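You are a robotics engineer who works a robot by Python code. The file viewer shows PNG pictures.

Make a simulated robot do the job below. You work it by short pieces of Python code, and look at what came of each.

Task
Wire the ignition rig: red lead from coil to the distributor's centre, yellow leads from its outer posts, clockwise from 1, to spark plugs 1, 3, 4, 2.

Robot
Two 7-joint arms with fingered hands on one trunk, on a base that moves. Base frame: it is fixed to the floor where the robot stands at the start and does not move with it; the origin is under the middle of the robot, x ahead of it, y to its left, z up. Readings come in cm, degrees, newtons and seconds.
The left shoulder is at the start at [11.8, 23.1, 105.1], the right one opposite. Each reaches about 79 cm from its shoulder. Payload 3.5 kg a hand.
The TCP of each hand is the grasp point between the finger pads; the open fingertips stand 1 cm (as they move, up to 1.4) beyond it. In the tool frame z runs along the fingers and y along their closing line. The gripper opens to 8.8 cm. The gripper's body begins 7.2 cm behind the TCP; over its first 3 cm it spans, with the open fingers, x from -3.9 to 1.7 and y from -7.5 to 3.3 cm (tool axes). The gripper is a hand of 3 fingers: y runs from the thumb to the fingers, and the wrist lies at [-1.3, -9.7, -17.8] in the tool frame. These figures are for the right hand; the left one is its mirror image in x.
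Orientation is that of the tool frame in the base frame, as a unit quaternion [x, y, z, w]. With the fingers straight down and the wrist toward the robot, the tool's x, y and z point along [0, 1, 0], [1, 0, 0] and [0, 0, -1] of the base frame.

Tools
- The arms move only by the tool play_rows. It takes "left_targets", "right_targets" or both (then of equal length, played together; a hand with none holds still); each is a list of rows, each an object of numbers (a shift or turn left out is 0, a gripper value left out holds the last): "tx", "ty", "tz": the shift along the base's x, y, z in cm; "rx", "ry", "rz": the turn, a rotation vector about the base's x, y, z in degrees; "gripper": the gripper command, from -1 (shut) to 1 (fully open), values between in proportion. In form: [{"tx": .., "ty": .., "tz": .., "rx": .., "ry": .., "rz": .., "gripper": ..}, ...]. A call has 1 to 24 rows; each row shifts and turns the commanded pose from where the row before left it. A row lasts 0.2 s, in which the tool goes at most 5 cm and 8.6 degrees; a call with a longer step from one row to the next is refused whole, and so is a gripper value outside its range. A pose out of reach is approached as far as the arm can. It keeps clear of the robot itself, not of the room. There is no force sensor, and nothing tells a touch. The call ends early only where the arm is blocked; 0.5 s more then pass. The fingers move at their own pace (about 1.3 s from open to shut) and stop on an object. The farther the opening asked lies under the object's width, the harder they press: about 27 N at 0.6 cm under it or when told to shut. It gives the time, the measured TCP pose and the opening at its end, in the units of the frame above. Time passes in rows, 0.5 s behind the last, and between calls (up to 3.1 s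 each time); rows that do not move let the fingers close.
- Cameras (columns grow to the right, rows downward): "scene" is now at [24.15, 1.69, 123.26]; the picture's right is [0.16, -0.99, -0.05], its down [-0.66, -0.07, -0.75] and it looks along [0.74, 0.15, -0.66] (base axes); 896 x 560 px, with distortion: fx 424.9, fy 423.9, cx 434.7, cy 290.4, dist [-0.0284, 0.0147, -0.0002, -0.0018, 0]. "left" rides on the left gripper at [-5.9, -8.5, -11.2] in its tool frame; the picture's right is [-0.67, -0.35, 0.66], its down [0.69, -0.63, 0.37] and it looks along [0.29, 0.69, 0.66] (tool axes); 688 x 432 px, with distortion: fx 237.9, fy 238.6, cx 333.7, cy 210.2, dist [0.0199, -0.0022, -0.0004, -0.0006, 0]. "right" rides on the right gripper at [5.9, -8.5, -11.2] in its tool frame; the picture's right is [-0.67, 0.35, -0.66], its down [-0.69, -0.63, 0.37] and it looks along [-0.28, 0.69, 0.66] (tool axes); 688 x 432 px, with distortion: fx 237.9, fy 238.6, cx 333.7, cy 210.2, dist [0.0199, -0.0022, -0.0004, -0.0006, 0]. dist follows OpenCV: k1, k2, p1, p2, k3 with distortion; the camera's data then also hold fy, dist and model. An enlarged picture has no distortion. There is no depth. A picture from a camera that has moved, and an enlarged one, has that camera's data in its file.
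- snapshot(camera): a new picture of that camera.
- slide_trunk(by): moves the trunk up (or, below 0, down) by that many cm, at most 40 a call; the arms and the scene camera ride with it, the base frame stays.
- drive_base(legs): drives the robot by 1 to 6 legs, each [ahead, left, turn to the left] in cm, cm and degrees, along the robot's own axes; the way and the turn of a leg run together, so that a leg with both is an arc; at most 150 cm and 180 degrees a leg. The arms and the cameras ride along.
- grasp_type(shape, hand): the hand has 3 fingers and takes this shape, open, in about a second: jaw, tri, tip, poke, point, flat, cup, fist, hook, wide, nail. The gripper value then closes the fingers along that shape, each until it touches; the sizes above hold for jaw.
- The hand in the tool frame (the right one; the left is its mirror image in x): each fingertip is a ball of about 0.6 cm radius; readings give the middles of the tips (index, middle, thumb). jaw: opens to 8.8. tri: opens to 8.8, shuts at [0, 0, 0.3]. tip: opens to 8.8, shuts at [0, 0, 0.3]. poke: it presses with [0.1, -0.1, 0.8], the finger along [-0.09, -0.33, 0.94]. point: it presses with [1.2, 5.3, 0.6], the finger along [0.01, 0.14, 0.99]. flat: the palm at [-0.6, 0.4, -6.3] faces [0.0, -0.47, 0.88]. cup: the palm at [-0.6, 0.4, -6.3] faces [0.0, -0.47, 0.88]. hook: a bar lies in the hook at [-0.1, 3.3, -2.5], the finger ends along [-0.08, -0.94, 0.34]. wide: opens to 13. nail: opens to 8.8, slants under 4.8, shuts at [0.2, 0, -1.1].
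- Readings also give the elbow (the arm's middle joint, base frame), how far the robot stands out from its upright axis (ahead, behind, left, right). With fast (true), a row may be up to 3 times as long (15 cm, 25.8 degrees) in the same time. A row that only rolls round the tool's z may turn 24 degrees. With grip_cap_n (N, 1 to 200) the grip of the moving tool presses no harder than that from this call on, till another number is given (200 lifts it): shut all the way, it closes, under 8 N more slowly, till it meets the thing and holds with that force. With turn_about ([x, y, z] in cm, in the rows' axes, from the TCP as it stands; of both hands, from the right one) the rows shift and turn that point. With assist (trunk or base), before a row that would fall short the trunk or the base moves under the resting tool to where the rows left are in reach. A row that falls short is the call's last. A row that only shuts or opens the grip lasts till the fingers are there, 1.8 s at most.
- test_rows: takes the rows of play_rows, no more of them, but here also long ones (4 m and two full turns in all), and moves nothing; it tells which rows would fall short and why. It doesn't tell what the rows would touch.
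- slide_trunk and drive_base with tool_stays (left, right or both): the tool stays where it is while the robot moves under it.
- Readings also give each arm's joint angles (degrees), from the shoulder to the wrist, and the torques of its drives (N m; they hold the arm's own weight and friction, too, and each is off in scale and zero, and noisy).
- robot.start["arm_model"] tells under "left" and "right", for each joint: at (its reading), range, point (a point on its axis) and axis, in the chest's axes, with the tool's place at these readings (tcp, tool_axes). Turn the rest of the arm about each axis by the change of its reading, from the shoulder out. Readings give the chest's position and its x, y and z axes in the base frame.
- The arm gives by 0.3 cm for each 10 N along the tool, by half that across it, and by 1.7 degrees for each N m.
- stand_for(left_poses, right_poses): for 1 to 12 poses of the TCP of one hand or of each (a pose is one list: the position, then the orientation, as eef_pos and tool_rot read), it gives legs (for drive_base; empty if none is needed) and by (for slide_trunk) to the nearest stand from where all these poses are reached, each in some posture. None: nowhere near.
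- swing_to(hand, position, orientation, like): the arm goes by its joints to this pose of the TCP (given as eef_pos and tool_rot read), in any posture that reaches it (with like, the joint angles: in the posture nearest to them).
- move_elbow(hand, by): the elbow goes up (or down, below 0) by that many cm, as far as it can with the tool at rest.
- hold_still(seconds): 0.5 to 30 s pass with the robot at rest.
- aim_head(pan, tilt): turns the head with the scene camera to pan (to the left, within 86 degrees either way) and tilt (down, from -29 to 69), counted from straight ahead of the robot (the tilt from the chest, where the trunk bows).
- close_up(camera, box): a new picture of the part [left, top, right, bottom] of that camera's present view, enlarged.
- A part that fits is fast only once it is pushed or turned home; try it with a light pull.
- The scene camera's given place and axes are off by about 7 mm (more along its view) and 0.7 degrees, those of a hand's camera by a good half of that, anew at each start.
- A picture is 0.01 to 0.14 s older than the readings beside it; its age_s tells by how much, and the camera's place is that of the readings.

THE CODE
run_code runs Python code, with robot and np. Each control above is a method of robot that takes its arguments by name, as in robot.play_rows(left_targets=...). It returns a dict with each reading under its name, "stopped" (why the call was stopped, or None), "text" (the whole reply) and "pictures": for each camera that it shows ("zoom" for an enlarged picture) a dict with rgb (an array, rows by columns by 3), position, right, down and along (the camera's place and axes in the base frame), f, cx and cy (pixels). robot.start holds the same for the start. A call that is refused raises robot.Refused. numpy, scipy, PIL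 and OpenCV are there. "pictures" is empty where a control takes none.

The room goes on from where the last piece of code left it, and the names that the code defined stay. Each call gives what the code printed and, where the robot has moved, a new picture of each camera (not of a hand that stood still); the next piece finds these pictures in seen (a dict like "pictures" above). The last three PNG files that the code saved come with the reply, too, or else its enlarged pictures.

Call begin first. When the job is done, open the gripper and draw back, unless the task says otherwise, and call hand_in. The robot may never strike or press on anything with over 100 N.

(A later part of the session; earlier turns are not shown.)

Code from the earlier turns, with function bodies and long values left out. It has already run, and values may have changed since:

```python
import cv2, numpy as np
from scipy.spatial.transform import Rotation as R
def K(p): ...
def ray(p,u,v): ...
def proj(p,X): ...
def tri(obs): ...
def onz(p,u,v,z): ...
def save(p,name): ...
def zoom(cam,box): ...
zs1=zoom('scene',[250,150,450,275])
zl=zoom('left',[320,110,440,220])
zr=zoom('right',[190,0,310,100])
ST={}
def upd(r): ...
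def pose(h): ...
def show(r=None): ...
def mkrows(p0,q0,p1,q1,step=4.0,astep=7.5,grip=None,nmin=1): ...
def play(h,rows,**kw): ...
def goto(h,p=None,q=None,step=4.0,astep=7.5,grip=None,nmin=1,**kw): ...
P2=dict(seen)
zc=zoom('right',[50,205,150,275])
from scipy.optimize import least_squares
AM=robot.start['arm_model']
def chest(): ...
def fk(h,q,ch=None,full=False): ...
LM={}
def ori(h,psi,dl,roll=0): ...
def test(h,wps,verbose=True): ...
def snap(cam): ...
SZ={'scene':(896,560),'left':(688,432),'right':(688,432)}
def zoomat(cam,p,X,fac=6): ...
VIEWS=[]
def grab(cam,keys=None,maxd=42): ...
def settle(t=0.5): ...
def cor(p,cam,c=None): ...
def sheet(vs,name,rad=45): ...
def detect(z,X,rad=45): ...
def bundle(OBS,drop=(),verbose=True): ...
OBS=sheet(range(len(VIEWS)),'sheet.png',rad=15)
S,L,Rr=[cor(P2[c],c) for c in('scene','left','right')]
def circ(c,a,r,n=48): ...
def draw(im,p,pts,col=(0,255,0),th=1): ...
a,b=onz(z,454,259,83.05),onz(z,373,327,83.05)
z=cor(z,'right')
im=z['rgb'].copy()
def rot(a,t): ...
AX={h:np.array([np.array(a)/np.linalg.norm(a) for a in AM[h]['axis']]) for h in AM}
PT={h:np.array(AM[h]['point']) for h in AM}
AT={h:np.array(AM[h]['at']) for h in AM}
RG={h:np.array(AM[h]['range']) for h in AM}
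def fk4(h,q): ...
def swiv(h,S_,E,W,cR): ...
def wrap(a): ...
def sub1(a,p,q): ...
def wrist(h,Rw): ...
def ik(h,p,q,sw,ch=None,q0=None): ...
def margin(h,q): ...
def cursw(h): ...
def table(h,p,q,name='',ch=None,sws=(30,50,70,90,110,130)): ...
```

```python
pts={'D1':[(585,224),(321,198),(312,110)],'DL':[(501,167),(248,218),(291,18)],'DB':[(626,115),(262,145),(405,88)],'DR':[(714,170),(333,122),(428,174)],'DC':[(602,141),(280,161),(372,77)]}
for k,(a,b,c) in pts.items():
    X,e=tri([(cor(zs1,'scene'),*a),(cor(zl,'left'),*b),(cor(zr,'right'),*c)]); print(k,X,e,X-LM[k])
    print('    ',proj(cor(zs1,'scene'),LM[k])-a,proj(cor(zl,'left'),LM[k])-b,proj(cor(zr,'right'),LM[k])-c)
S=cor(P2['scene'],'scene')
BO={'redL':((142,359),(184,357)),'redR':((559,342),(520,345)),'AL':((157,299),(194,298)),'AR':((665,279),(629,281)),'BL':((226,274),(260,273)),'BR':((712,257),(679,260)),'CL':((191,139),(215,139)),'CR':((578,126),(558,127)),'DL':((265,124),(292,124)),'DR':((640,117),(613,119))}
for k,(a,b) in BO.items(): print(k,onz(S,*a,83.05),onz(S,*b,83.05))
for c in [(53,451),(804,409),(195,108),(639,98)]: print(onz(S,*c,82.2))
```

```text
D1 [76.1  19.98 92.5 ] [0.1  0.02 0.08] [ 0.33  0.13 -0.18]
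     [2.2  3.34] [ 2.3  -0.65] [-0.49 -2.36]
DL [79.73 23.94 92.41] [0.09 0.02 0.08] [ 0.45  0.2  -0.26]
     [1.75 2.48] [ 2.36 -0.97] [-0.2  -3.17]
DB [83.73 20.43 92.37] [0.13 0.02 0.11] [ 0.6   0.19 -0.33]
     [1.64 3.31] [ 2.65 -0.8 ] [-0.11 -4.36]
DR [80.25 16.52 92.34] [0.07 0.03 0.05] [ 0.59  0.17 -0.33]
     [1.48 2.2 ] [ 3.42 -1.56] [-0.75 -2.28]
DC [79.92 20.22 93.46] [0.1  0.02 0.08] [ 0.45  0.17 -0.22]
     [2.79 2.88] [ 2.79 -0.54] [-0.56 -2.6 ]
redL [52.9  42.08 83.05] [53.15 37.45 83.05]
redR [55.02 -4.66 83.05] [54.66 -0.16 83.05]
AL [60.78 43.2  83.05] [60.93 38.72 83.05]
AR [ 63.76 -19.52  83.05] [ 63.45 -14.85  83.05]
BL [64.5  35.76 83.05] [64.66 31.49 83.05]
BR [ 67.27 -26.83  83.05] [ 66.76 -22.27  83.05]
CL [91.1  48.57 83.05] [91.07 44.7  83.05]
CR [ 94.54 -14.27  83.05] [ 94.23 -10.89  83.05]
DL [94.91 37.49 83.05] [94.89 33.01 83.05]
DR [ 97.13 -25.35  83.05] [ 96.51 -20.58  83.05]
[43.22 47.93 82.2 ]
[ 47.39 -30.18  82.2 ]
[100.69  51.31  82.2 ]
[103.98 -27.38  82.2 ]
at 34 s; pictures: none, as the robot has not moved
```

```python
print([(v['cam'],round(swiv(v['cam'],*fk4(v['cam'],v['st'][v['cam']+'_joint angles'])[:3],np.array(v['st']['chest axes']).T))) for v in VIEWS[1:]])
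class Abort(Exception): pass
def interp(p0,q0,p1,q1,n):
    rv=(q1*q0.inv()).as_rotvec()
    return [(p0+(np.array(p1,float)-p0)*t,R.from_rotvec(rv*t)*q0) for t in np.linspace(0,1,n+1)[1:]]
def pathq(h,wps,sw=None,qs=None,start=None,ch=None,verbose=True):
    p0,q0=pose(h) if start is None else (np.array(start[0],float),start[1])
    q=np.array(ST[h+'_joint angles']) if qs is None else np.array(qs,float)
    sw=cursw(h) if sw is None else sw
    mm=999;ez=999;jump=0;out=[]
    for w in wps:
        p1,q1=np.array(w[0],float),w[1]; sw1=w[2] if len(w)>2 else sw
        n=int(max(1,np.ceil(np.linalg.norm(p1-p0)/3),np.ceil(np.degrees((q1*q0.inv()).magnitude())/6)))
        for j,(p,qq) in enumerate(interp(p0,q0,p1,q1,n)):
            r=ik(h,p,qq,sw+(sw1-sw)*(j+1)/n,ch,q)
            if r is None or not r[0]:
                if verbose: print('  unreachable at',p)
                return dict(m=-99,ez=0,jump=999,q=q,out=out)
            c=[q+wrap(s-q) for s in r[0]]; s=min(c,key=lambda s:np.abs(s-q).sum())
            jump=max(jump,np.abs(s-q).max()); q=s; mm=min(mm,margin(h,q)); ez=min(ez,r[1][2]); out.append(q)
        if verbose: print('  ',h,p1,'sw',round(sw1),np.round(q).astype(int),'minmargin',round(mm),'ez',round(ez),'jump',round(jump))
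        p0,q0,sw=p1,q1,sw1
    return dict(m=mm,ez=ez,jump=jump,q=q,out=out)
def ikb(h,p,q,sw,br,ch=None):
    r=ik(h,p,q,sw,ch); return r[0][0 if br<0 else 1]
TH=68
for sw in(55,70,85):
    pl=([52.95,40.1,88],ori('left',-87,180-TH)); 
    pathq('left',[([52.95,40.1,83.05],pl[1]),([54,38,95],pl[1]),([68,37,104],ori('left',-70,60)),(LM['C']+[0,0,5],ori('left',-60,90-TH)),(LM['C'],ori('left',-60,90-TH))],sw,ikb('left',*pl,sw,-1),pl)
    pr=([54.9,-2.7,88],ori('right',94,180-TH))
    pathq('right',[([54.9,-2.7,83.05],pr[1]),([56,0,95],pr[1]),([68,8,104],ori('right',90,60)),(LM['DC']+[0,0,5],ori('right',90,90-TH)),(LM['DC'],ori('right',90,90-TH))],sw,ikb('right',*pr,sw,-1),pr)
```

```text
[('left', 86), ('right', 88), ('right', 85), ('right', 91), ('right', 83), ('right', 96), ('right', 91), ('left', 92), ('left', 95), ('left', 10), ('left', 28)]
   left [52.95 40.1  83.05] sw 55 [  11   48  -24  133   44 -117   77] minmargin 8 ez 94 jump 8
   left [54. 38. 95.] sw 55 [  30   51  -19  141   94 -161  111] minmargin 3 ez 94 jump 15
   left [ 68.  37. 104.] sw 55 [ 38  59  -6 114  85 -96  95] minmargin 3 ez 94 jump 15
   left [80.66 35.58 99.72] sw 55 [ 39  50 -17  87  65 -37  85] minmargin 3 ez 94 jump 15
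   left [80.66 35.58 94.72] sw 55 [ 36  46 -19  83  66 -30  77] minmargin 3 ez 94 jump 15
   right [54.9  -2.7  83.05] sw 55 [  44   32  -60  122   63 -146  117] minmargin 9 ez 95 jump 16
  unreachable at [55.56 -1.08 90.22]
   left [52.95 40.1  83.05] sw 70 [  18   60  -35  134   49 -114   90] minmargin 7 ez 99 jump 7
   left [54. 38. 95.] sw 70 [  37   64  -29  142   89 -144  110] minmargin 2 ez 99 jump 10
   left [ 68.  37. 104.] sw 70 [ 42  72 -17 114  86 -82  97] minmargin 2 ez 99 jump 10
   left [80.66 35.58 99.72] sw 70 [ 43  59 -31  88  61 -26  96] minmargin 2 ez 99 jump 10
   left [80.66 35.58 94.72] sw 70 [ 41  55 -33  83  59 -20  91] minmargin 2 ez 99 jump 10
   right [54.9  -2.7  83.05] sw 70 [  56   37  -72  123   71 -141  127] minmargin 17 ez 100 jump 9
  unreachable at [55.78 -0.54 92.61]
   left [52.95 40.1  83.05] sw 85 [  31   70  -52  135   51 -109  101] minmargin 7 ez 105 jump 6
   left [54. 38. 95.] sw 85 [  50   75  -46  143   85 -128  112] minmargin 1 ez 105 jump 7
   left [ 68.  37. 104.] sw 85 [ 51  83 -34 115  85 -67  98] minmargin 1 ez 105 jump 8
   left [80.66 35.58 99.72] sw 85 [ 52  67 -48  88  48 -17 116] minmargin 1 ez 105 jump 9
   left [80.66 35.58 94.72] sw 85 [ 49  63 -50  84  36 -11 121] minmargin 1 ez 105 jump 9
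   right [54.9  -2.7  83.05] sw 85 [  69   40  -85  123   74 -132  134] minmargin 19 ez 105 jump 6
   right [56.  0. 95.] sw 85 [  82   39  -72  126  107 -151  146] minmargin 13 ez 105 jump 7
   right [ 68.   8. 104.] sw 85 [ 84  50 -62 108  78 -73 112] minmargin 13 ez 105 jump 12
   right [79.47 20.04 98.68] sw 85 [ 81  26 -72  63  72 -11  89] minmargin 13 ez 105 jump 13
   right [79.47 20.04 93.68] sw 85 [ 77  22 -74  56  95  -5  61] minmargin 13 ez 105 jump 20
at 34 s; pictures: none, as the robot has not moved
```

```python
for sw in(70,85):
    pl=([52.95,40.1,88],ori('left',-87,180-TH)); 
    pathq('left',[([52.95,40.1,83.05],pl[1]),([53.5,40,87],pl[1]),([58,39,94],ori('left',-85,85)),([68,38,102],ori('left',-75,50)),(LM['C']+[0,0,5],ori('left',-70,90-TH)),(LM['C'],ori('left',-70,90-TH))],sw,ikb('left',*pl,sw,-1),pl)
    pr=([54.9,-2.7,88],ori('right',94,180-TH))
    pathq('right',[([54.9,-2.7,83.05],pr[1]),([55.4,-2,87],pr[1]),([60,1,94],ori('right',92,85)),([68,6,102],ori('right',90,50)),(LM['DC']+[0,0,5],ori('right',105,90-TH)),(LM['DC'],ori('right',105,90-TH))],sw,ikb('right',*pr,sw,-1),pr)
def simswing(h,q1,q0=None):
    q0=np.array(ST[h+'_joint angles']) if q0 is None else q0
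    for t in np.linspace(0,1,7):
        P,M,pts=fk(h,q0+(q1-q0)*t,full=True); print('   ',P,'wrist',pts[5],'elb',pts[3])
pt,qt=[60,-10,108],ori('right',94,90)
q1=ikb('right',pt,qt,85,-1); print(q1); simswing('right',q1)
```

```text
left [52.95 40.1  83.05] sw 70 [  18   60  -35  134   49 -114   90] minmargin 7 ez 99 jump 7
   left [53.5 40.  87. ] sw 70 [  22   62  -31  137   59 -122   93] minmargin 7 ez 99 jump 7
   left [58. 39. 94.] sw 70 [ 21  68 -10 131  78 -96  83] minmargin 7 ez 99 jump 7
   left [ 68.  38. 102.] sw 70 [ 31  71 -11 110  89 -64  80] minmargin 7 ez 99 jump 7
   left [80.66 35.58 99.72] sw 70 [ 46  58 -31  79 103 -28  53] minmargin 7 ez 99 jump 10
   left [80.66 35.58 94.72] sw 70 [ 44  55 -33  74 111 -24  39] minmargin 7 ez 99 jump 10
   right [54.9  -2.7  83.05] sw 70 [  56   37  -72  123   71 -141  127] minmargin 17 ez 100 jump 9
   right [55.4 -2.  87. ] sw 70 [  60   36  -68  125   84 -151  134] minmargin 13 ez 100 jump 9
   right [60.  1. 94.] sw 70 [  62   45  -52  125   76 -114  116] minmargin 13 ez 100 jump 9
   right [ 68.   6. 102.] sw 70 [ 65  49 -46 110  72 -70 104] minmargin 13 ez 100 jump 9
   right [79.47 20.04 98.68] sw 70 [ 79  17 -57  42 140 -37  17] minmargin 13 ez 100 jump 24
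   right [79.47 20.04 93.68] sw 70 [ 77  12 -59  30 152 -40   2] minmargin 12 ez 100 jump 24
   left [52.95 40.1  83.05] sw 85 [  31   70  -52  135   51 -109  101] minmargin 7 ez 105 jump 6
   left [53.5 40.  87. ] sw 85 [  35   72  -48  138   61 -114  102] minmargin 6 ez 105 jump 6
   left [58. 39. 94.] sw 85 [ 27  81 -22 131  75 -82  87] minmargin 6 ez 105 jump 7
   left [ 68.  38. 102.] sw 85 [ 38  83 -26 111  89 -49  81] minmargin 6 ez 105 jump 7
   left [80.66 35.58 99.72] sw 85 [ 54  66 -49  80 118 -17  43] minmargin 6 ez 105 jump 17
   left [80.66 35.58 94.72] sw 85 [ 51  62 -50  75 134 -14  21] minmargin 6 ez 105 jump 17
   right [54.9  -2.7  83.05] sw 85 [  69   40  -85  123   74 -132  134] minmargin 19 ez 105 jump 6
   right [55.4 -2.  87. ] sw 85 [  73   40  -81  125   84 -137  137] minmargin 19 ez 105 jump 6
   right [60.  1. 94.] sw 85 [  75   52  -67  125   75 -102  120] minmargin 18 ez 105 jump 8
   right [ 68.   6. 102.] sw 85 [ 76  56 -62 111  70 -57 110] minmargin 18 ez 105 jump 8
   right [79.47 20.04 98.68] sw 85 [ 83  20 -72  42 160 -33   7] minmargin 4 ez 105 jump 27
   right [79.47 20.04 93.68] sw 85 [ 81  13 -73  30 171 -37  -5] minmargin -7 ez 105 jump 27
[  79.16   73.97  -46.97  128.07  104.03 -106.12  100.86]
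    [ 59.71 -18.15 116.46] wrist [ 49.92 -22.6  133.67] elb [ 30.82 -42.02 124.55]
    [ 57.14  -4.52 122.16] wrist [ 50.47 -20.81 132.25] elb [ 32.51 -41.58 123.79]
    [ 57.51   0.06 132.67] wrist [ 50.82 -19.01 130.86] elb [ 34.15 -41.05 122.99]
    [ 63.91  -3.29 136.65] wrist [ 50.99 -17.21 129.51] elb [ 35.74 -40.42 122.14]
    [ 69.59  -7.42 129.26] wrist [ 50.97 -15.43 128.21] elb [ 37.26 -39.69 121.25]
    [ 67.85  -9.06 117.  ] wrist [ 50.78 -13.67 126.96] elb [ 38.71 -38.88 120.32]
    [ 60.   -10.01 108.  ] wrist [ 50.42 -11.94 125.78] elb [ 40.08 -37.97 119.36]
at 34 s; pictures: none, as the robot has not moved
```

```python
def swing(h,p,q,like):
    r=upd(robot.swing_to(hand=h,position=[float(x) for x in p],orientation=[float(x) for x in q.as_quat()],like=[float(x) for x in like]))
    if r['stopped']: raise Abort(r['stopped'])
    return r
def guard(h,mmin=4,ez=93):
    q=np.array(ST[h+'_joint angles'])
    if margin(h,q)<mmin or ST[h+'_elbow'][2]<ez: raise Abort(f'guard {h} {q} elbow {ST[h+"_elbow"]}')
def go(h,p=None,q=None,step=3.0,astep=6.0,grip=None,chunk=8,mmin=5,check=True,nmin=1,**kw):
    p0,q0=pose(h); p=p0 if p is None else np.array(p,float); q=q0 if q is None else q
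    if check:
        c=pathq(h,[(p,q)],verbose=False)
        if c['m']<mmin or c['ez']<93 or c['jump']>40: raise Abort(f'precheck {h} m {c["m"]:.0f} ez {c["ez"]:.0f} jump {c["jump"]:.0f} q {c["q"]}')
    rows=mkrows(p0,q0,p,q,step,astep,grip,nmin)
    for i in range(0,len(rows),chunk):
        r=upd(robot.play_rows(**{h+'_targets':rows[i:i+chunk]},**kw))
        if r['stopped']: raise Abort(r['stopped'])
        guard(h,min(mmin,4))
    return r
def gval(w): return float(np.clip(w/8.8*2-1,-1,1))
def grip(h,g,**kw):
    r=upd(robot.play_rows(**{h+'_targets':[dict(gripper=float(g))]},**kw))
    if r['stopped']: print('STOPPED',r['stopped'])
    return r
swing('right',pt,qt,q1); show()
pt,qt=[58,38,104],ori('left',-87,90)
q1=ikb('left',pt,qt,80,-1); print(q1); c=pathq('left',[([64,26,114],ori('left',-80,65)),(pt,qt)])
if c['m']>5:
    go('left',[64,26,114],ori('left',-80,65)); go('left',pt,qt)
show()
for w in(6,4.5,3.5,2.8,2.2,1.7):
    grip('right',gval(w)); print(w,ST['right_gripper_width'],ST['right_fingertips'])
```

```text
left [ 72.    10.06 113.98] x [-0.32  0.55 -0.77] y [ 0.87  0.5  -0.  ] z [ 0.38 -0.66 -0.64] w 8.78 q [89.8, 48.1, -59.1, 108.7, 68.6, -88.8, 156.2] elb [48.67, 44.87, 118.82]
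right [ 60.   -10.05 107.98] x [-0.07  1.    0.  ] y [ 1.    0.07 -0.  ] z [-0.  0. -1.] w 8.77 q [78.7, 74.3, -47.7, 128.5, 103.1, -104.8, 100.6] elb [39.88, -38.11, 119.88]
t 38.7 base [14.12, 9.16, 0.3] chest [15.05, 8.92, 115.87] trunk [-23.1, 22.3] out [63.6, 25.9, 42.1, 53.7]
[  43.26   82.38  -18.83  131.65   97.23 -102.04   90.8 ]
   left [ 64.  26. 114.] sw 84 [ 81  77 -46 120 102 -87 109] minmargin 23 ez 119 jump 8
   left [ 58.  38. 104.] sw 84 [ 46  86 -24 132  96 -97  90] minmargin 12 ez 117 jump 8
left [ 57.84  37.88 103.95] x [-0.05  1.    0.01] y [1.   0.05 0.  ] z [-0.    0.01 -1.  ] w 8.78 q [71.0, 96.3, -54.5, 133.7, 92.7, -81.6, 89.5] elb [29.72, 60.46, 123.07]
right [ 60.01 -10.02 107.98] x [-0.07  1.    0.  ] y [ 1.    0.07 -0.  ] z [-0.  0. -1.] w 8.77 q [78.7, 74.3, -47.8, 128.4, 103.0, -104.8, 100.5] elb [39.8, -38.16, 119.89]
t 42.7 base [14.12, 9.16, 0.3] chest [15.0, 9.03, 116.07] trunk [-23.5, 21.9] out [52.4, 25.9, 58.8, 53.6]
6 5.16 [[0.5, 3.08, 0.42], [-0.84, 3.32, 0.24], [0.07, -2.84, 0.14]]
4.5 4.14 [[0.5, 2.54, 0.29], [-0.93, 2.83, 0.35], [-0.02, -2.49, 0.3]]
3.5 3.47 [[0.44, 2.22, 0.35], [-0.96, 2.29, 0.34], [0.04, -2.46, 0.17]]
2.8 2.52 [[0.51, 1.95, 0.34], [-0.93, 2.01, 0.41], [0.03, -1.98, 0.35]]
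2.2 2.11 [[0.51, 1.63, 0.27], [-0.98, 1.69, 0.23], [0.0, -1.23, 0.15]]
1.7 1.7 [[0.45, 1.16, 0.23], [-0.93, 1.27, 0.35], [0.01, -0.78, 0.16]]
at 49 s; pictures: scene, right, left
```

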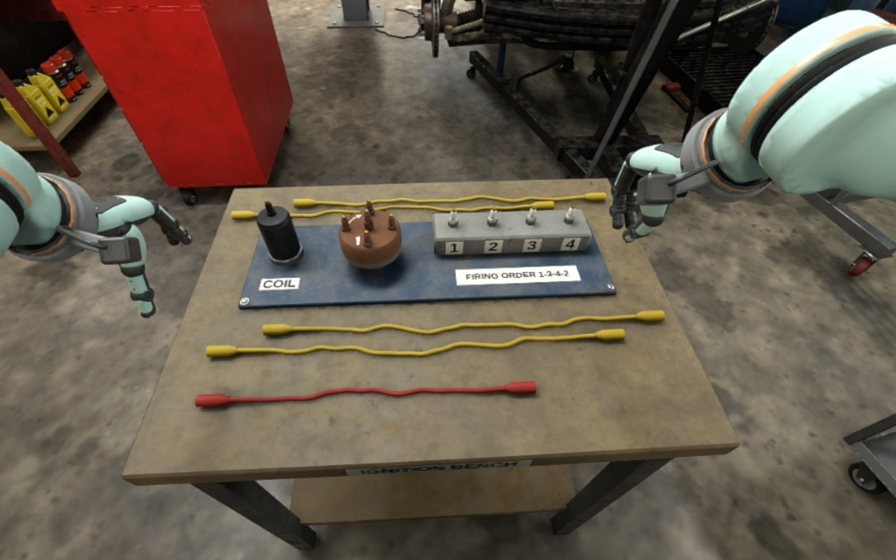

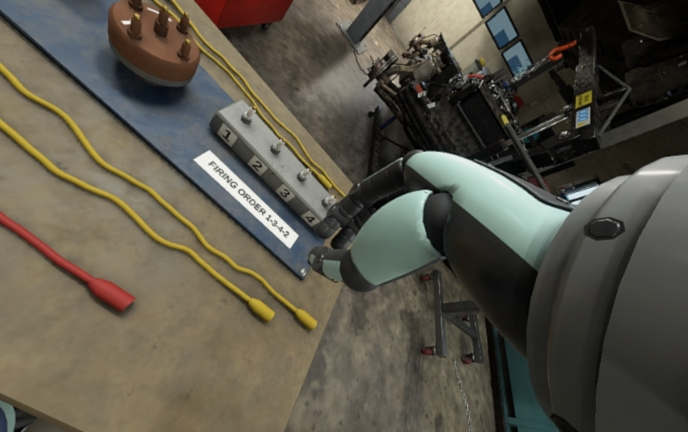

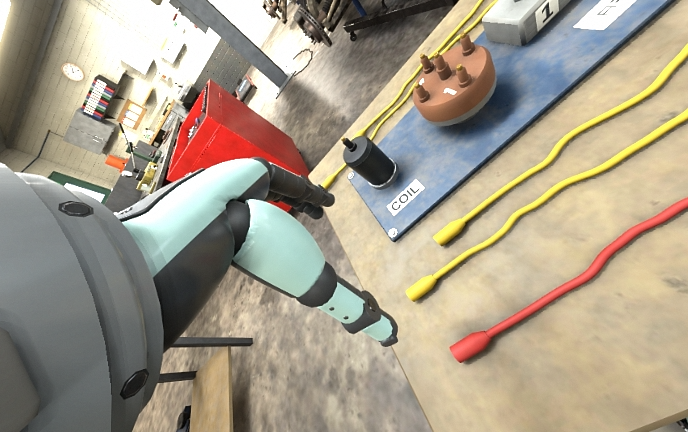

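```python
settle(); print(ST['right_gripper_width'],ST['right_fingertips'])
BD=dict(r=0.84,L1=3.0,L2=4.2,r2=0.47)
def bootpts(m,a,bd=None):
    bd=bd or BD
    return np.vstack([circ(m,a,bd['r'],40),circ(m-a*bd['L1'],a,bd['r'],40),circ(m-a*bd['L2'],a,bd['r2'],24)])
def cmask(im,col):
    f=cv2.GaussianBlur(im,(0,0),1.0)
    hsv=cv2.cvtColor(f,cv2.COLOR_RGB2HSV_FULL).astype(float); Hh=hsv[...,0]*360/256; S=hsv[...,1]/255; V=hsv[...,2]/255
    if col=='red': m=((Hh<11)|(Hh>340))&(S>0.45)&(V>0.12)
    else: m=(Hh>42)&(Hh<66)&(S>0.55)&(V>0.18)
    return cv2.morphologyEx(m.astype(np.uint8),cv2.MORPH_OPEN,np.ones((3,3),np.uint8))
def edges(z,col):
    m=cmask(z['rgb'],col); cs,_=cv2.findContours(m,cv2.RETR_LIST,cv2.CHAIN_APPROX_NONE)
    cs=[c[:,0] for c in cs if len(c)>40]
    if not cs: return np.zeros((0,2)),np.zeros((0,2))
    e=np.vstack(cs)[::2]; H,W=m.shape; e=e[(e[:,0]>2)&(e[:,1]>2)&(e[:,0]<W-3)&(e[:,1]<H-3)]
    g=cv2.GaussianBlur(m.astype(np.float32),(0,0),2.5); gx=cv2.Sobel(g,cv2.CV_32F,1,0)[e[:,1],e[:,0]]; gy=cv2.Sobel(g,cv2.CV_32F,0,1)[e[:,1],e[:,0]]
    n=-np.stack([gx,gy],1); n/=np.linalg.norm(n,axis=1,keepdims=True)+1e-9
    return e+0.5*n,n
def pproj(z,X):
    d=X-z['position']; w=d@z['along']; return np.stack([z['cx']+z['f']*(d@z['right'])/w,z['cy']+z['f']*(d@z['down'])/w],-1)
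from scipy.spatial import ConvexHull
def hulld(uv,e):
    eq=ConvexHull(uv).equations; D=e@eq[:,:2].T+eq[:,2]; j=D.argmax(1); return D[np.arange(len(e)),j],eq[j,:2]
def fitboot(zs,m0,a0,col,sm=(1,1,1),sa=0.3,free=False,name='fit.png',gates=(0.6,0.3,0.15,0.08,0.05),verbose=True):
    m0=np.array(m0,float);a0=np.array(a0,float);a0/=np.linalg.norm(a0)
    e1=np.cross(a0,[0.3,0.5,0.81] if abs(a0@[0.3,0.5,0.81])<0.9 else [1,0,0]);e1/=np.linalg.norm(e1);e2=np.cross(a0,e1)
    E=[edges(z,col) for z in zs]
    def un(x):
        a=a0+x[3]*e1+x[4]*e2; bd=dict(zip(('r','L1','L2','r2'),x[5:9])) if free else BD
        return x[:3],a/np.linalg.norm(a),bd
    x=np.r_[m0,0,0,[BD[k] for k in('r','L1','L2','r2')] if free else []]
    sc=[((m0-z['position'])@z['along'])/z['f'] for z in zs]
    for gate in gates:
        m,a,bd=un(x); sel=[]
        for z,(e,n),s in zip(zs,E,sc):
            if len(e)==0: sel.append(e);continue
            d,hn=hulld(pproj(z,bootpts(m,a,bd)),e); sel.append(e[(np.abs(d*s)<gate)&((hn*n).sum(1)>0.88)])
        def f(x):
            m,a,bd=un(x); P=bootpts(m,a,bd)
            r=[hulld(pproj(z,P),e)[0]*s/gate*3*np.sqrt(min(1,120/len(e))) for z,e,s in zip(zs,sel,sc) if len(e)]
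            return np.concatenate(r+[(m-m0)/np.array(sm),x[3:5]/sa])
        x=least_squares(f,x,loss='soft_l1',f_scale=0.7,x_scale=0.1,max_nfev=25).x
    m,a,bd=un(x); ims=[]
    for z,e in zip(zs,sel):
        im=z['rgb'].copy(); uv=pproj(z,bootpts(m,a,bd)); hv=uv[ConvexHull(uv).vertices]
        cv2.polylines(im,[np.round(hv*16).astype(np.int32)],True,(0,255,0),1,cv2.LINE_AA,4)
        for u,v in e: im[int(v),int(u)]=(0,0,255)
        c=uv.mean(0); s=max(np.ptp(uv,axis=0).max()*0.85,60)
        ims.append(cv2.warpAffine(im,np.array([[200/s,0,200-c[0]*200/s],[0,200/s,200-c[1]*200/s]]),(400,400),flags=cv2.INTER_CUBIC))
    if name: save(np.hstack(ims),name)
    if verbose: print('mouth',m,'axis',np.round(a,3).tolist(),'n',[len(e) for e in sel],bd if free else '')
    return m,a
def look(cams,X,fac=6):
    out=[]
    for c in cams:
        p=cor(snap(c),c); d=np.linalg.norm(X-p['position']); fa=min(fac,max(1.5,d*SZ[c][1]/p['f']/7.0))
        out.append(cor(zoomat(c,p,X,fa),c))
    return out
zL=look(['left','scene'],np.array([53,40,83.05])); zR=look(['right','scene'],np.array([54.9,-2.6,83.05]))
mL,aL=fitboot(zL,[52.9,42,83.05],[-.05,1,0],'red',free=True,name='a.png')
mR,aR=fitboot(zR+[cor(zc,'right')],[55,-4.6,83.05],[.07,-1,0],'red',free=True,name='b.png')
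```

```text
1.57 [[0.48, 1.41, 0.27], [-0.94, 1.34, 0.34], [-0.04, -1.52, 0.33]]
mouth [52.91 41.62 83.18] axis [-0.043, 0.999, -0.012] n [263, 241] {'r': np.float64(0.8338266340857107), 'L1': np.float64(2.908703557739694), 'L2': np.float64(5.843747282138386), 'r2': np.float64(-1.2509962782335988e-06)}
mouth [54.97 -4.53 83.3 ] axis [0.045, -0.999, 0.025] n [272, 145, 260] {'r': np.float64(0.8289225066833384), 'L1': np.float64(2.997525093782748), 'L2': np.float64(4.149124861556346), 'r2': np.float64(0.45190331780803766)}
at 49 s; pictures: scene, a.png, b.png
```

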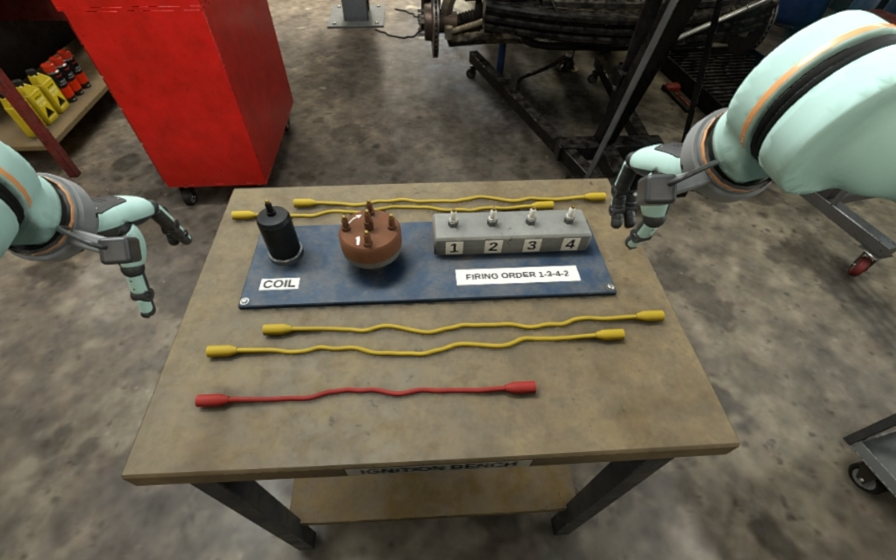

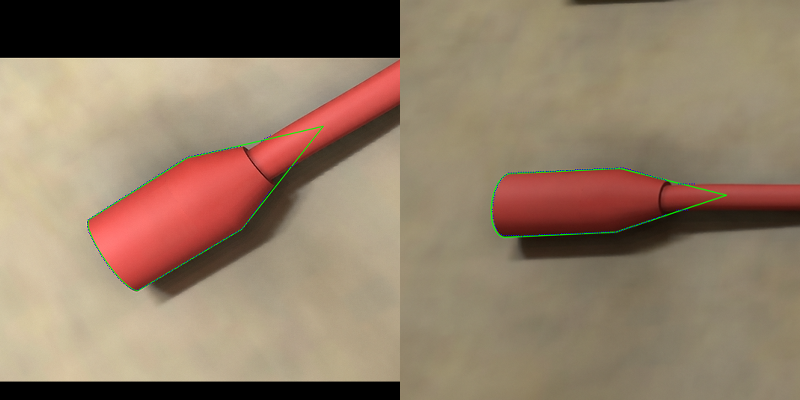

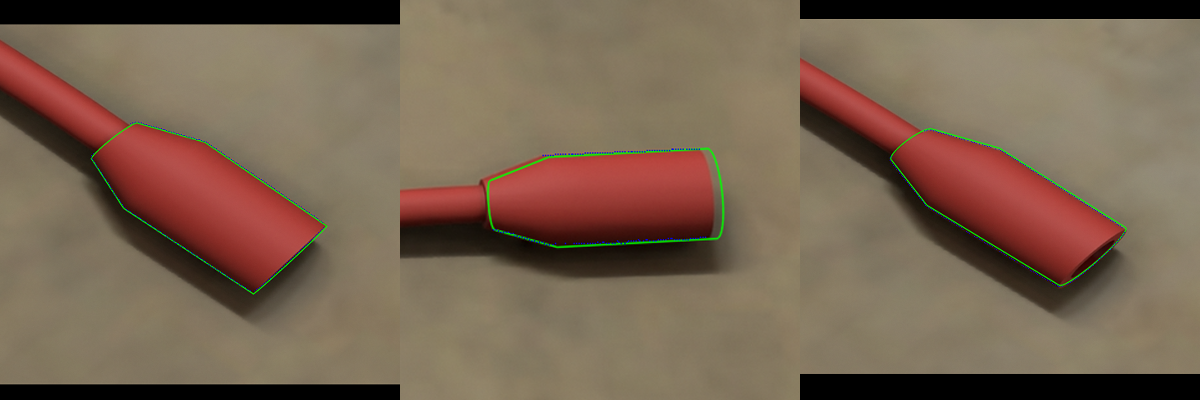

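```python
BD.update(r=0.835,L1=2.98,L2=4.17,r2=0.46)
_grab=grab
def grab(cam,keys=None,maxd=42):
    p=snap(cam); pc=cor(p,cam); W,H=SZ[cam]; out=[]; zs=[]
    for k,X in LM.items():
        if keys and k not in keys: continue
        d=X-p['position']
        if d@p['along']<3 or np.linalg.norm(d)>maxd: continue
        u,v=proj(pc,X)
        if not(15<u<W-15 and 15<v<H-15): continue
        z=None
        for zz in zs:
            uu,vv=proj(cor(zz,cam),X); hh,ww=zz['rgb'].shape[:2]
            if 50<uu<ww-50 and 50<vv<hh-50: z=zz;break
        if z is None: z=zoomat(cam,pc,X); zs.append(z)
        out.append((k,z))
    VIEWS.append(dict(cam=cam,p=p,z=out,st=dict(ST)))
    return len(VIEWS)-1
n0=len(VIEWS)
grab('left');grab('right')
for pan,tilt in[(25,25),(-25,25),(20,60),(-20,60),(0,42)]:
    upd(robot.aim_head(pan=pan,tilt=tilt)); settle(); grab('scene',maxd=90)
OBS2=sheet(range(n0,len(VIEWS)),'sheet.png',rad=20); print(len(OBS2))
bundle(OBS+OBS2)
```

```text
34
C [80.62 35.62 94.7 ] 8
DL [79.24 23.74 92.66] 10
D1 [75.72 19.85 92.65] 13
DC [79.42 20.04 93.67] 9
DB [83.1  20.23 92.68] 7
DR [79.61 16.34 92.65] 13
P1 [83.64  6.23 90.43] 9
P2 [83.98 -0.57 90.43] 11
P3 [84.32 -7.37 90.44] 5
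P4 [ 84.66 -14.17  90.45] 7
{'scene': array([-0.61, -0.58, -1.59, -1.46,  0.15,  0.02]), 'left': array([ 0.11,  0.3 , -0.22, -0.02, -0.86, -0.32]), 'right': array([ 0.17,  0.51,  0.31, -0.02,  0.16, -0.2 ])}
view {0: array([-0.  , -0.01,  0.  ,  0.01, -0.01, -0.  ]), 1: array([-0.01,  0.02,  0.  , -0.07, -0.06, -0.01]), 2: array([ 0.  ,  0.  ,  0.  , -0.01,  0.01, -0.02]), 3: array([-0.05,  0.01,  0.06, -0.02, -0.08, -0.07]), 4: array([ 0.01,  0.04, -0.03, -0.17, -0.01,  0.03]), 5: array([ 0.  , -0.02,  0.  ,  0.08,  0.01,  0.03]), 6: array([ 0.04, -0.03, -0.02,  0.09,  0.08,  0.  ]), 8: array([-0.02, -0.02,  0.01,  0.08, -0.11, -0.02]), 9: array([ 0.07,  0.01,  0.03,  0.09,  0.01, -0.07]), 10: array([-0.04, -0.01, -0.02, -0.04, -0.02,  0.08]), 11: array([ 0.02,  0.  , -0.02, -0.04,  0.12, -0.05]), 12: array([ 0.01,  0.  , -0.  , -0.  ,  0.01,  0.06]), 14: array([ 0.01,  0.  ,  0.01, -0.01,  0.02, -0.02]), 15: array([-0.  ,  0.  ,  0.01, -0.02, -0.01,  0.02]), 16: array([-0.  ,  0.  , -0.01,  0.  ,  0.03, -0.01]), 17: array([-0.01, -0.  , -0.  , -0.02, -0.04,  0.03]), 18: array([ 0.  ,  0.  , -0.  , -0.  ,  0.01, -0.01])}
bad [] med 0.01180487321493653
at 59 s; pictures: scene, sheet.png
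```

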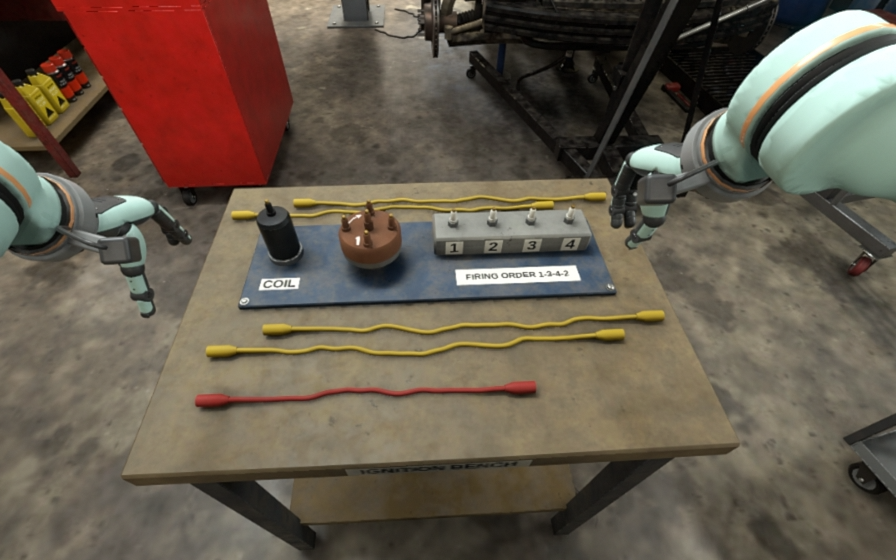

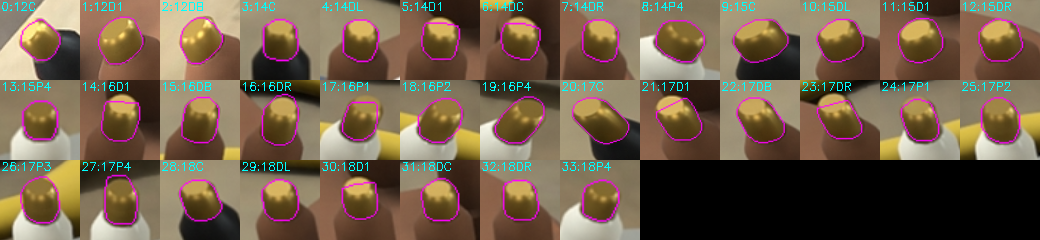

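```python
ZB=83.2
def pickpose(h,m,a,th=TH,s=2.2,up=0.0,roll=0):
    a=np.array([a[0],a[1],0.]);a/=np.linalg.norm(a); psi=np.degrees(np.arctan2(-a[1],-a[0]))
    p=np.array([m[0],m[1],ZB])-a*s+[0,0,0.25+up]
    return p,R.from_rotvec(a*np.radians(roll))*ori(h,psi,180-th)
def setsw(h,sw,tol=6):
    for i in range(3):
        if abs(cursw(h)-sw)<tol: break
        r=ik(h,*pose(h),sw,None,np.array(ST[h+'_joint angles'])); dz=r[1][2]-fk(h,ST[h+'_joint angles'],full=True)[2][3][2]
        rr=upd(robot.move_elbow(hand=h,by=float(dz)))
        if rr['stopped']: print('elbow',rr['stopped']);break
    print(h,'sw',round(cursw(h)),ST[h+'_joint angles'])
grip('left',gval(4.2)); grip('right',gval(4.2))
pl=pickpose('left',mL,aL,up=5); pr=pickpose('right',mR,aR,up=5)
setsw('left',85)
go('left',[55,39.5,92],ori('left',-87,98)); go('left',*pl)
go('right',[57,-4,95],ori('right',93,98)); go('right',*pr)
settle(); show(); print(cursw('left'),cursw('right'))
zL2=look(['left','scene'],mL-aL*2); zR2=look(['right','scene'],mR-aR*2)
mL,aL=fitboot(zL2+zL[:1],mL,aL,'red',name='a.png'); mR,aR=fitboot(zR2+zR[:1],mR,aR,'red',name='b.png')
```

```text
left sw 84 [46.0, 85.5, -23.2, 132.4, 96.5, -98.2, 90.7]
Traceback (most recent call last):
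  File "code26", line 17, in <module>
    go('left',[55,39.5,92],ori('left',-87,98)); go('left',*pl)
                                                ~~^^^^^^^^^^^^
  File "code23", line 13, in go
    if c['m']<mmin or c['ez']<93 or c['jump']>40: raise Abort(f'precheck {h} m {c["m"]:.0f} ez {c["ez"]:.0f} jump {c["jump"]:.0f} q {c["q"]}')
                                                  ^^^^^^^^^^^^^^^^^^^^^^^^^^^^^^^^^^^^^^^^^^^^^^^^^^^^^^^^^^^^^^^^^^^^^^^^^^^^^^^^^^^^^^^^^^^^
Abort: precheck left m 5 ez 108 jump 7 q [  38.1    73.46  -50.65  139.33   63.03 -115.35  104.52]
at 64 s; pictures: scene, right, left
```

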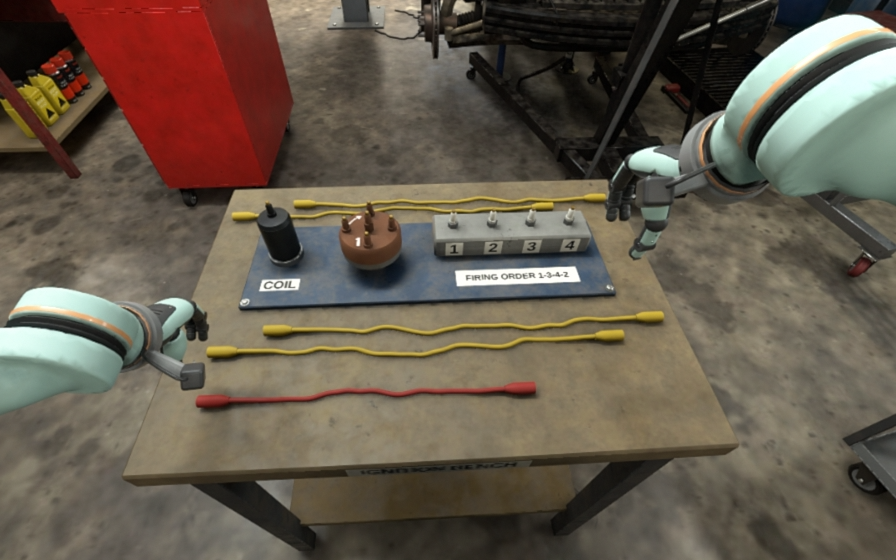

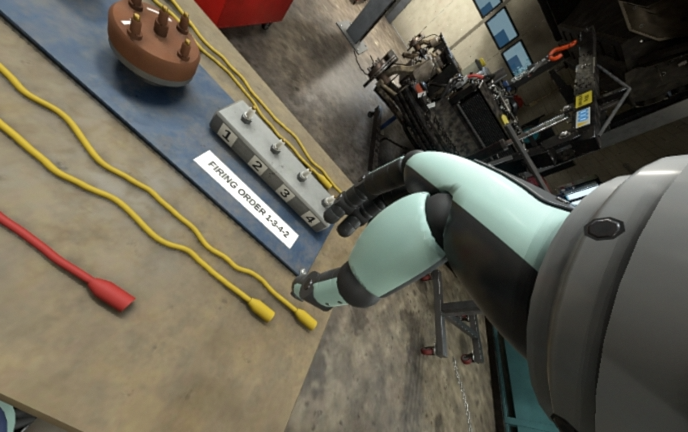

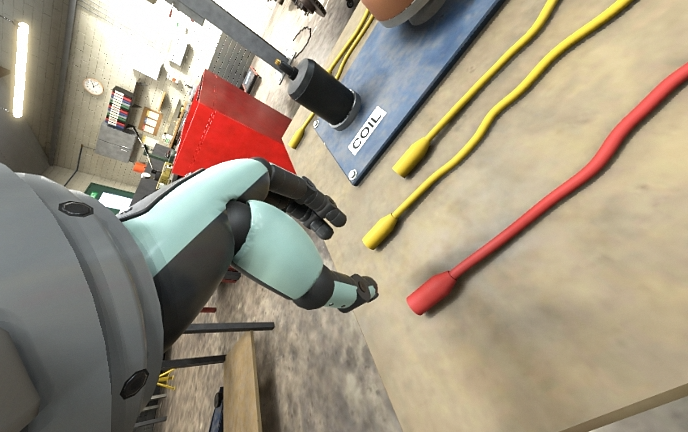

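```python
r=upd(robot.slide_trunk(by=3,tool_stays='both')); show(r)
go('left',*pl)
go('right',[57,-4,95],ori('right',93,98)); go('right',*pr)
settle(); show(); print(cursw('left'),cursw('right'))
zL2=look(['left','scene'],mL-aL*2); zR2=look(['right','scene'],mR-aR*2)
mL,aL=fitboot(zL2+zL[:1],mL,aL,'red',name='a.png'); mR,aR=fitboot(zR2+zR[:1],mR,aR,'red',name='b.png')
```

```text
left [55.03 39.5  92.  ] x [-0.06  0.99  0.14] y [ 1.    0.06 -0.  ] z [-0.01  0.14 -0.99] w 4.18 q [27.6, 74.8, -35.5, 133.8, 62.5, -94.5, 91.8] elb [28.66, 60.82, 111.34]
right [ 60.   -10.05 107.96] x [-0.07  1.    0.  ] y [ 1.    0.07 -0.  ] z [-0.  0. -1.] w 4.08 q [72.7, 71.9, -49.4, 127.7, 96.0, -101.6, 99.0] elb [39.23, -38.09, 121.1]
t 65.2 base [14.12, 9.16, 0.3] chest [13.98, 9.1, 119.0] trunk [-26.5, 18.9] out [51.6, 25.9, 58.6, 53.5]
left [53.05 39.51 88.67] x [-0.04  0.93  0.38] y [1.   0.04 0.  ] z [-0.01  0.38 -0.93] w 4.18 q [28.7, 66.7, -45.6, 134.9, 55.4, -113.9, 97.5] elb [29.99, 58.63, 107.31]
right [54.69 -2.42 88.44] x [-0.05  0.93 -0.37] y [ 1.    0.05 -0.01] z [ 0.01 -0.37 -0.93] w 4.08 q [69.0, 39.0, -82.7, 122.2, 78.5, -133.5, 134.5] elb [46.55, -25.82, 109.94]
t 69.8 base [14.12, 9.16, 0.3] chest [13.99, 9.13, 118.99] trunk [-26.5, 18.9] out [46.3, 25.9, 56.5, 40.9]
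79.44313550914849 84.83331956653439
mouth [52.97 41.89 82.43] axis [-0.063, 0.998, 0.012] n [127, 26, 225] 
mouth [55.02 -4.52 83.  ] axis [0.054, -0.998, -0.03] n [252, 0, 269]
at 70 s; pictures: scene, right, left, a.png, b.png
```

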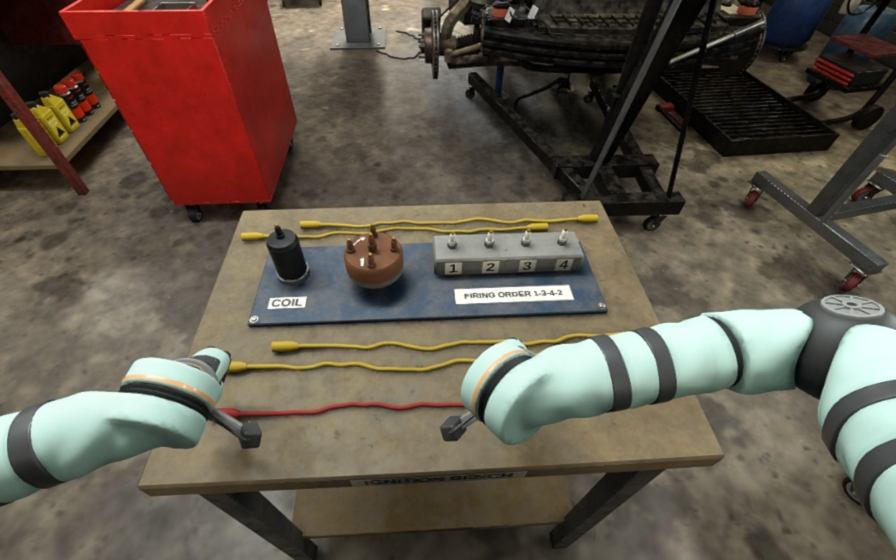

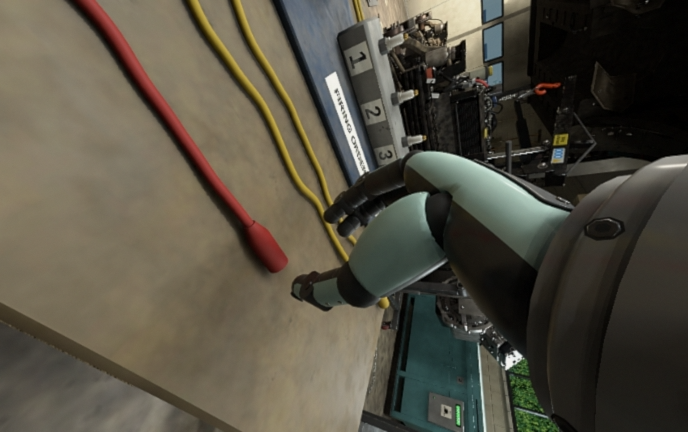

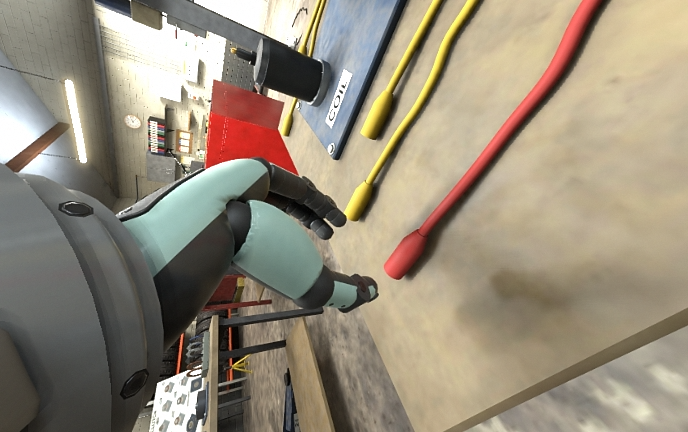

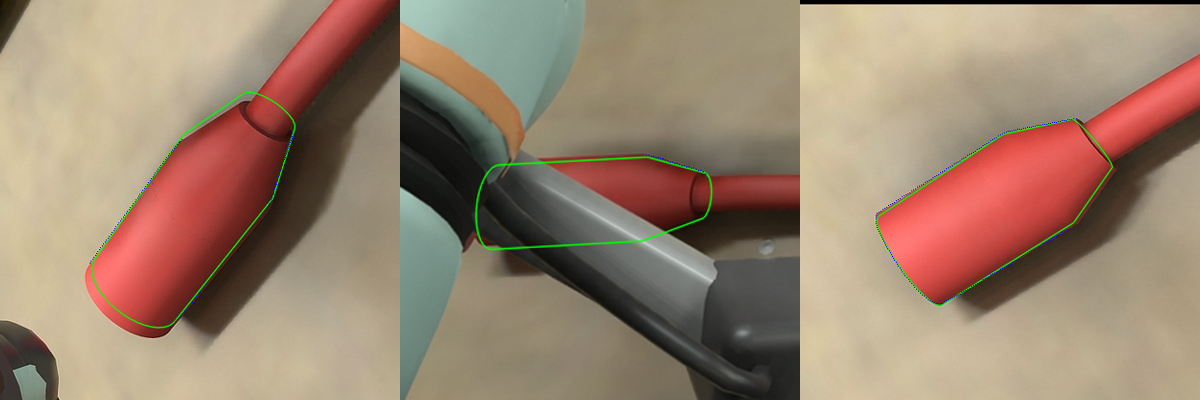

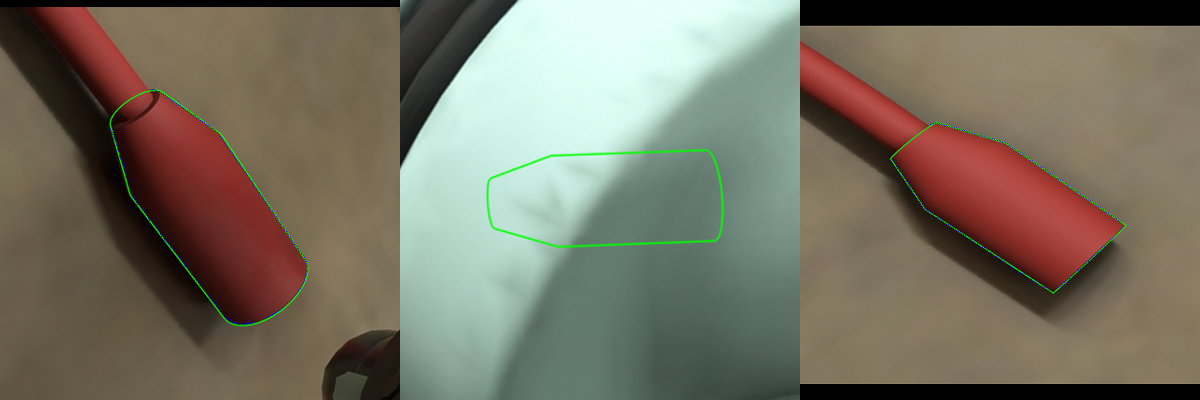

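```python
BT={'redL':([52.9,41.7,83.1],[-.05,1,0],'red'),'redR':([55.0,-4.5,83.1],[.05,-1,0],'red'),'AL':([60.8,42.9,83.1],[-.04,1,0],'y'),'BL':([64.5,35.6,83.1],[-.04,1,0],'y'),'AR':([63.75,-19.3,83.1],[.06,-1,0],'y'),'BR':([67.2,-26.6,83.1],[.08,-1,0],'y')}
OBS3=[]
def grabboots(cam,keys):
    i=grab(cam,maxd=60); p=VIEWS[i]['p']; pc=cor(p,cam); W,H=SZ[cam]
    for k in keys:
        m,a,col=BT[k]; m=np.array(m);a=np.array(a,float);a/=np.linalg.norm(a); X=m-1.5*a
        u,v=proj(pc,X)
        if not(25<u<W-25 and 25<v<H-25): continue
        d=np.linalg.norm(X-p['position']); z=zoomat(cam,pc,X,min(6,max(1.5,d*H/p['f']/7))); zc_=cor(z,cam)
        try: m1,a1=fitboot([zc_],m,a,col,sm=(.5,.5,.5),sa=0.05,name=None,verbose=False)
        except Exception as ex: continue
        e,n=edges(zc_,col); P=pproj(zc_,bootpts(m1,a1)); dd,hn=hulld(P,e); s=((m1-zc_['position'])@zc_['along'])/zc_['f']
        cover=((np.abs(dd*s)<0.03)&((hn*n).sum(1)>0.88)).sum()*2.2/ConvexHull(P).area
        print(i,cam,k,m1,round(cover,2))
        if cover>0.75:
            u,v=pproj(zc_,m1-1.5*a1); OBS3.append((i,k,z,u,v)); LM.setdefault(k,X)
n0=len(VIEWS)
kl=['redL','AL','BL']; kr=['redR','AR','BR']
grabboots('left',kl);grabboots('right',kr);grabboots('scene',kl+kr)
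for w in[([60,39,89],ori('left',-87,95)),([62,46,90],ori('left',-100,75)),([62,38,102],ori('left',-85,100))]:
    go('left',*w); settle(); grabboots('left',kl+kr)
for w in[([60,-12,90],ori('right',95,95)),([63,-22,89],ori('right',100,85)),([62,-16,102],ori('right',95,100))]:
    go('right',*w); settle(); grabboots('right',kl+kr)
grabboots('scene',kl+kr)
NUB=['C','DL','D1','DC','DB','DR','P1','P2','P3','P4']
for v in VIEWS: v['z']=[(k,z) for k,z in v['z'] if k in NUB]
OBS4=sheet(range(n0,len(VIEWS)),'sheet.png',rad=20)
bundle(OBS+OBS2+OBS3+OBS4)
```

```text
19 left redL [52.76 41.81 82.75] 0.87
19 left AL [60.54 43.14 82.9 ] 0.32
19 left BL [65.02 35.83 82.31] 0.83
20 right redR [55.36 -4.95 82.55] 0.79
20 right AR [ 63.75 -19.3   83.1 ] 0.0
20 right BR [ 68.18 -27.94  82.48] 0.22
21 scene redL [52.77 41.69 83.07] 0.37
21 scene AL [61.4  43.65 81.68] 0.42
21 scene BL [65.19 36.07 81.91] 0.92
21 scene redR [55.  -4.5 83.1] 0.0
21 scene AR [ 63.75 -19.3   83.1 ] 0.0
21 scene BR [ 67.2 -26.6  83.1] 0.0
22 left redL [52.74 41.73 82.85] 0.88
22 left AL [60.82 43.21 82.29] 0.5
22 left BL [64.43 35.67 82.71] 0.83
23 left redL [52.76 41.85 83.16] 0.81
23 left AL [60.43 43.   83.14] 0.85
23 left BL [64.16 35.87 83.28] 0.85
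24 left redL [52.89 41.75 82.94] 0.9
24 left AL [60.59 42.87 83.  ] 0.85
24 left BL [64.38 35.66 83.14] 0.83
25 right redR [55.13 -4.47 83.11] 0.84
25 right AR [ 65.13 -20.28  81.47] 0.27
25 right BR [ 68.26 -27.79  82.06] 0.31
26 right AR [ 63.82 -19.39  83.02] 0.82
26 right BR [ 67.56 -26.84  82.73] 0.49
27 right AR [ 63.75 -19.3   83.08] 0.82
27 right BR [ 67.18 -26.5   83.2 ] 0.82
28 scene redL [52.78 41.68 83.02] 0.98
28 scene AL [61.03 43.34 82.22] 0.87
28 scene BL [65.67 36.41 81.17] 0.89
28 scene redR [55.07 -4.57 82.61] 0.97
28 scene AR [ 64.17 -19.71  82.12] 0.93
28 scene BR [ 67.36 -26.81  82.64] 0.95
C [80.61 35.74 94.7 ] 12
DL [79.22 23.86 92.68] 10
D1 [75.7  19.96 92.67] 14
DC [79.4  20.15 93.69] 9
DB [83.08 20.35 92.69] 7
DR [79.58 16.45 92.68] 13
P1 [83.61  6.35 90.46] 10
P2 [83.95 -0.44 90.46] 13
P3 [84.3  -7.24 90.46] 8
P4 [ 84.63 -14.04  90.48] 9
redL [52.9  40.37 82.82] 5
BL [64.57 34.23 82.84] 6
redR [54.85 -2.96 82.96] 3
AL [60.69 41.54 82.85] 3
AR [ 63.67 -17.81  82.86] 3
BR [ 67.21 -25.15  82.84] 2
{'scene': array([-0.68, -0.59, -1.59, -1.47,  0.12, -0.01]), 'left': array([-0.01,  0.27, -0.23, -0.06, -0.84, -0.33]), 'right': array([ 0.01,  0.61,  0.25,  0.15,  0.2 , -0.19])}
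view {0: array([-0.01, -0.01,  0.  ,  0.02, -0.01, -0.  ]), 1: array([-0.01,  0.04, -0.  , -0.14, -0.04,  0.01]), 2: array([ 0.01, -0.01,  0.01,  0.03,  0.05,  0.01]), 3: array([-0.05,  0.  ,  0.07, -0.01, -0.06, -0.02]), 4: array([ 0.02,  0.04, -0.03, -0.19, -0.  ,  0.01]), 5: array([-0.  , -0.02,  0.01,  0.1 ,  0.02, -0.01]), 6: array([ 0.05, -0.02, -0.03,  0.06,  0.09,  0.02]), 8: array([-0.03, -0.  ,  0.01,  0.03, -0.11, -0.  ]), 9: array([ 0.07,  0.  ,  0.04,  0.14,  0.  , -0.08]), 10: array([-0.03, -0.02, -0.  ,  0.02, -0.04,  0.07]), 11: array([ 0.02, -0.  , -0.02, -0.03,  0.1 , -0.06]), 12: array([ 0.02,  0.03,  0.  , -0.1 ,  0.04,  0.09]), 14: array([ 0.01,  0.  ,  0.02,  0.01, -0.  , -0.  ]), 15: array([-0.  ,  0.  , -0.  , -0.02, -0.02,  0.03]), 16: array([-0.  ,  0.  , -0.01,  0.02,  0.03, -0.01]), 17: array([-0.01,  0.  , -0.01, -0.02, -0.03,  0.02]), 18: array([ 0.  ,  0.  , -0.01, -0.  ,  0.  ,  0.  ]), 19: array([-0.  , -0.01, -0.01,  0.02, -0.  , -0.05]), 20: array([-0.01, -0.03,  0.01,  0.02, -0.07,  0.01]), 21: array([ 0.  ,  0.  ,  0.  , -0.02,  0.01, -0.01]), 22: array([-0.01, -0.02,  0.02,  0.03, -0.04, -0.06]), 23: array([ 0.01, -0.  ,  0.03, -0.01,  0.02,  0.06]), 24: array([-0.01, -0.  , -0.11,  0.02,  0.02,  0.  ]), 25: array([-0.01,  0.06, -0.03, -0.04, -0.04, -0.  ]), 26: array([-0.01, -0.01, -0.  ,  0.01, -0.  , -0.02]), 27: array([ 0.01,  0.  ,  0.  , -0.  ,  0.03, -0.01]), 28: array([ 0.  , -0.  ,  0.01, -0.  ,  0.02, -0.03])}
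bad [] med 0.010998041745009821
at 81 s; pictures: scene, right, left, sheet.png
```

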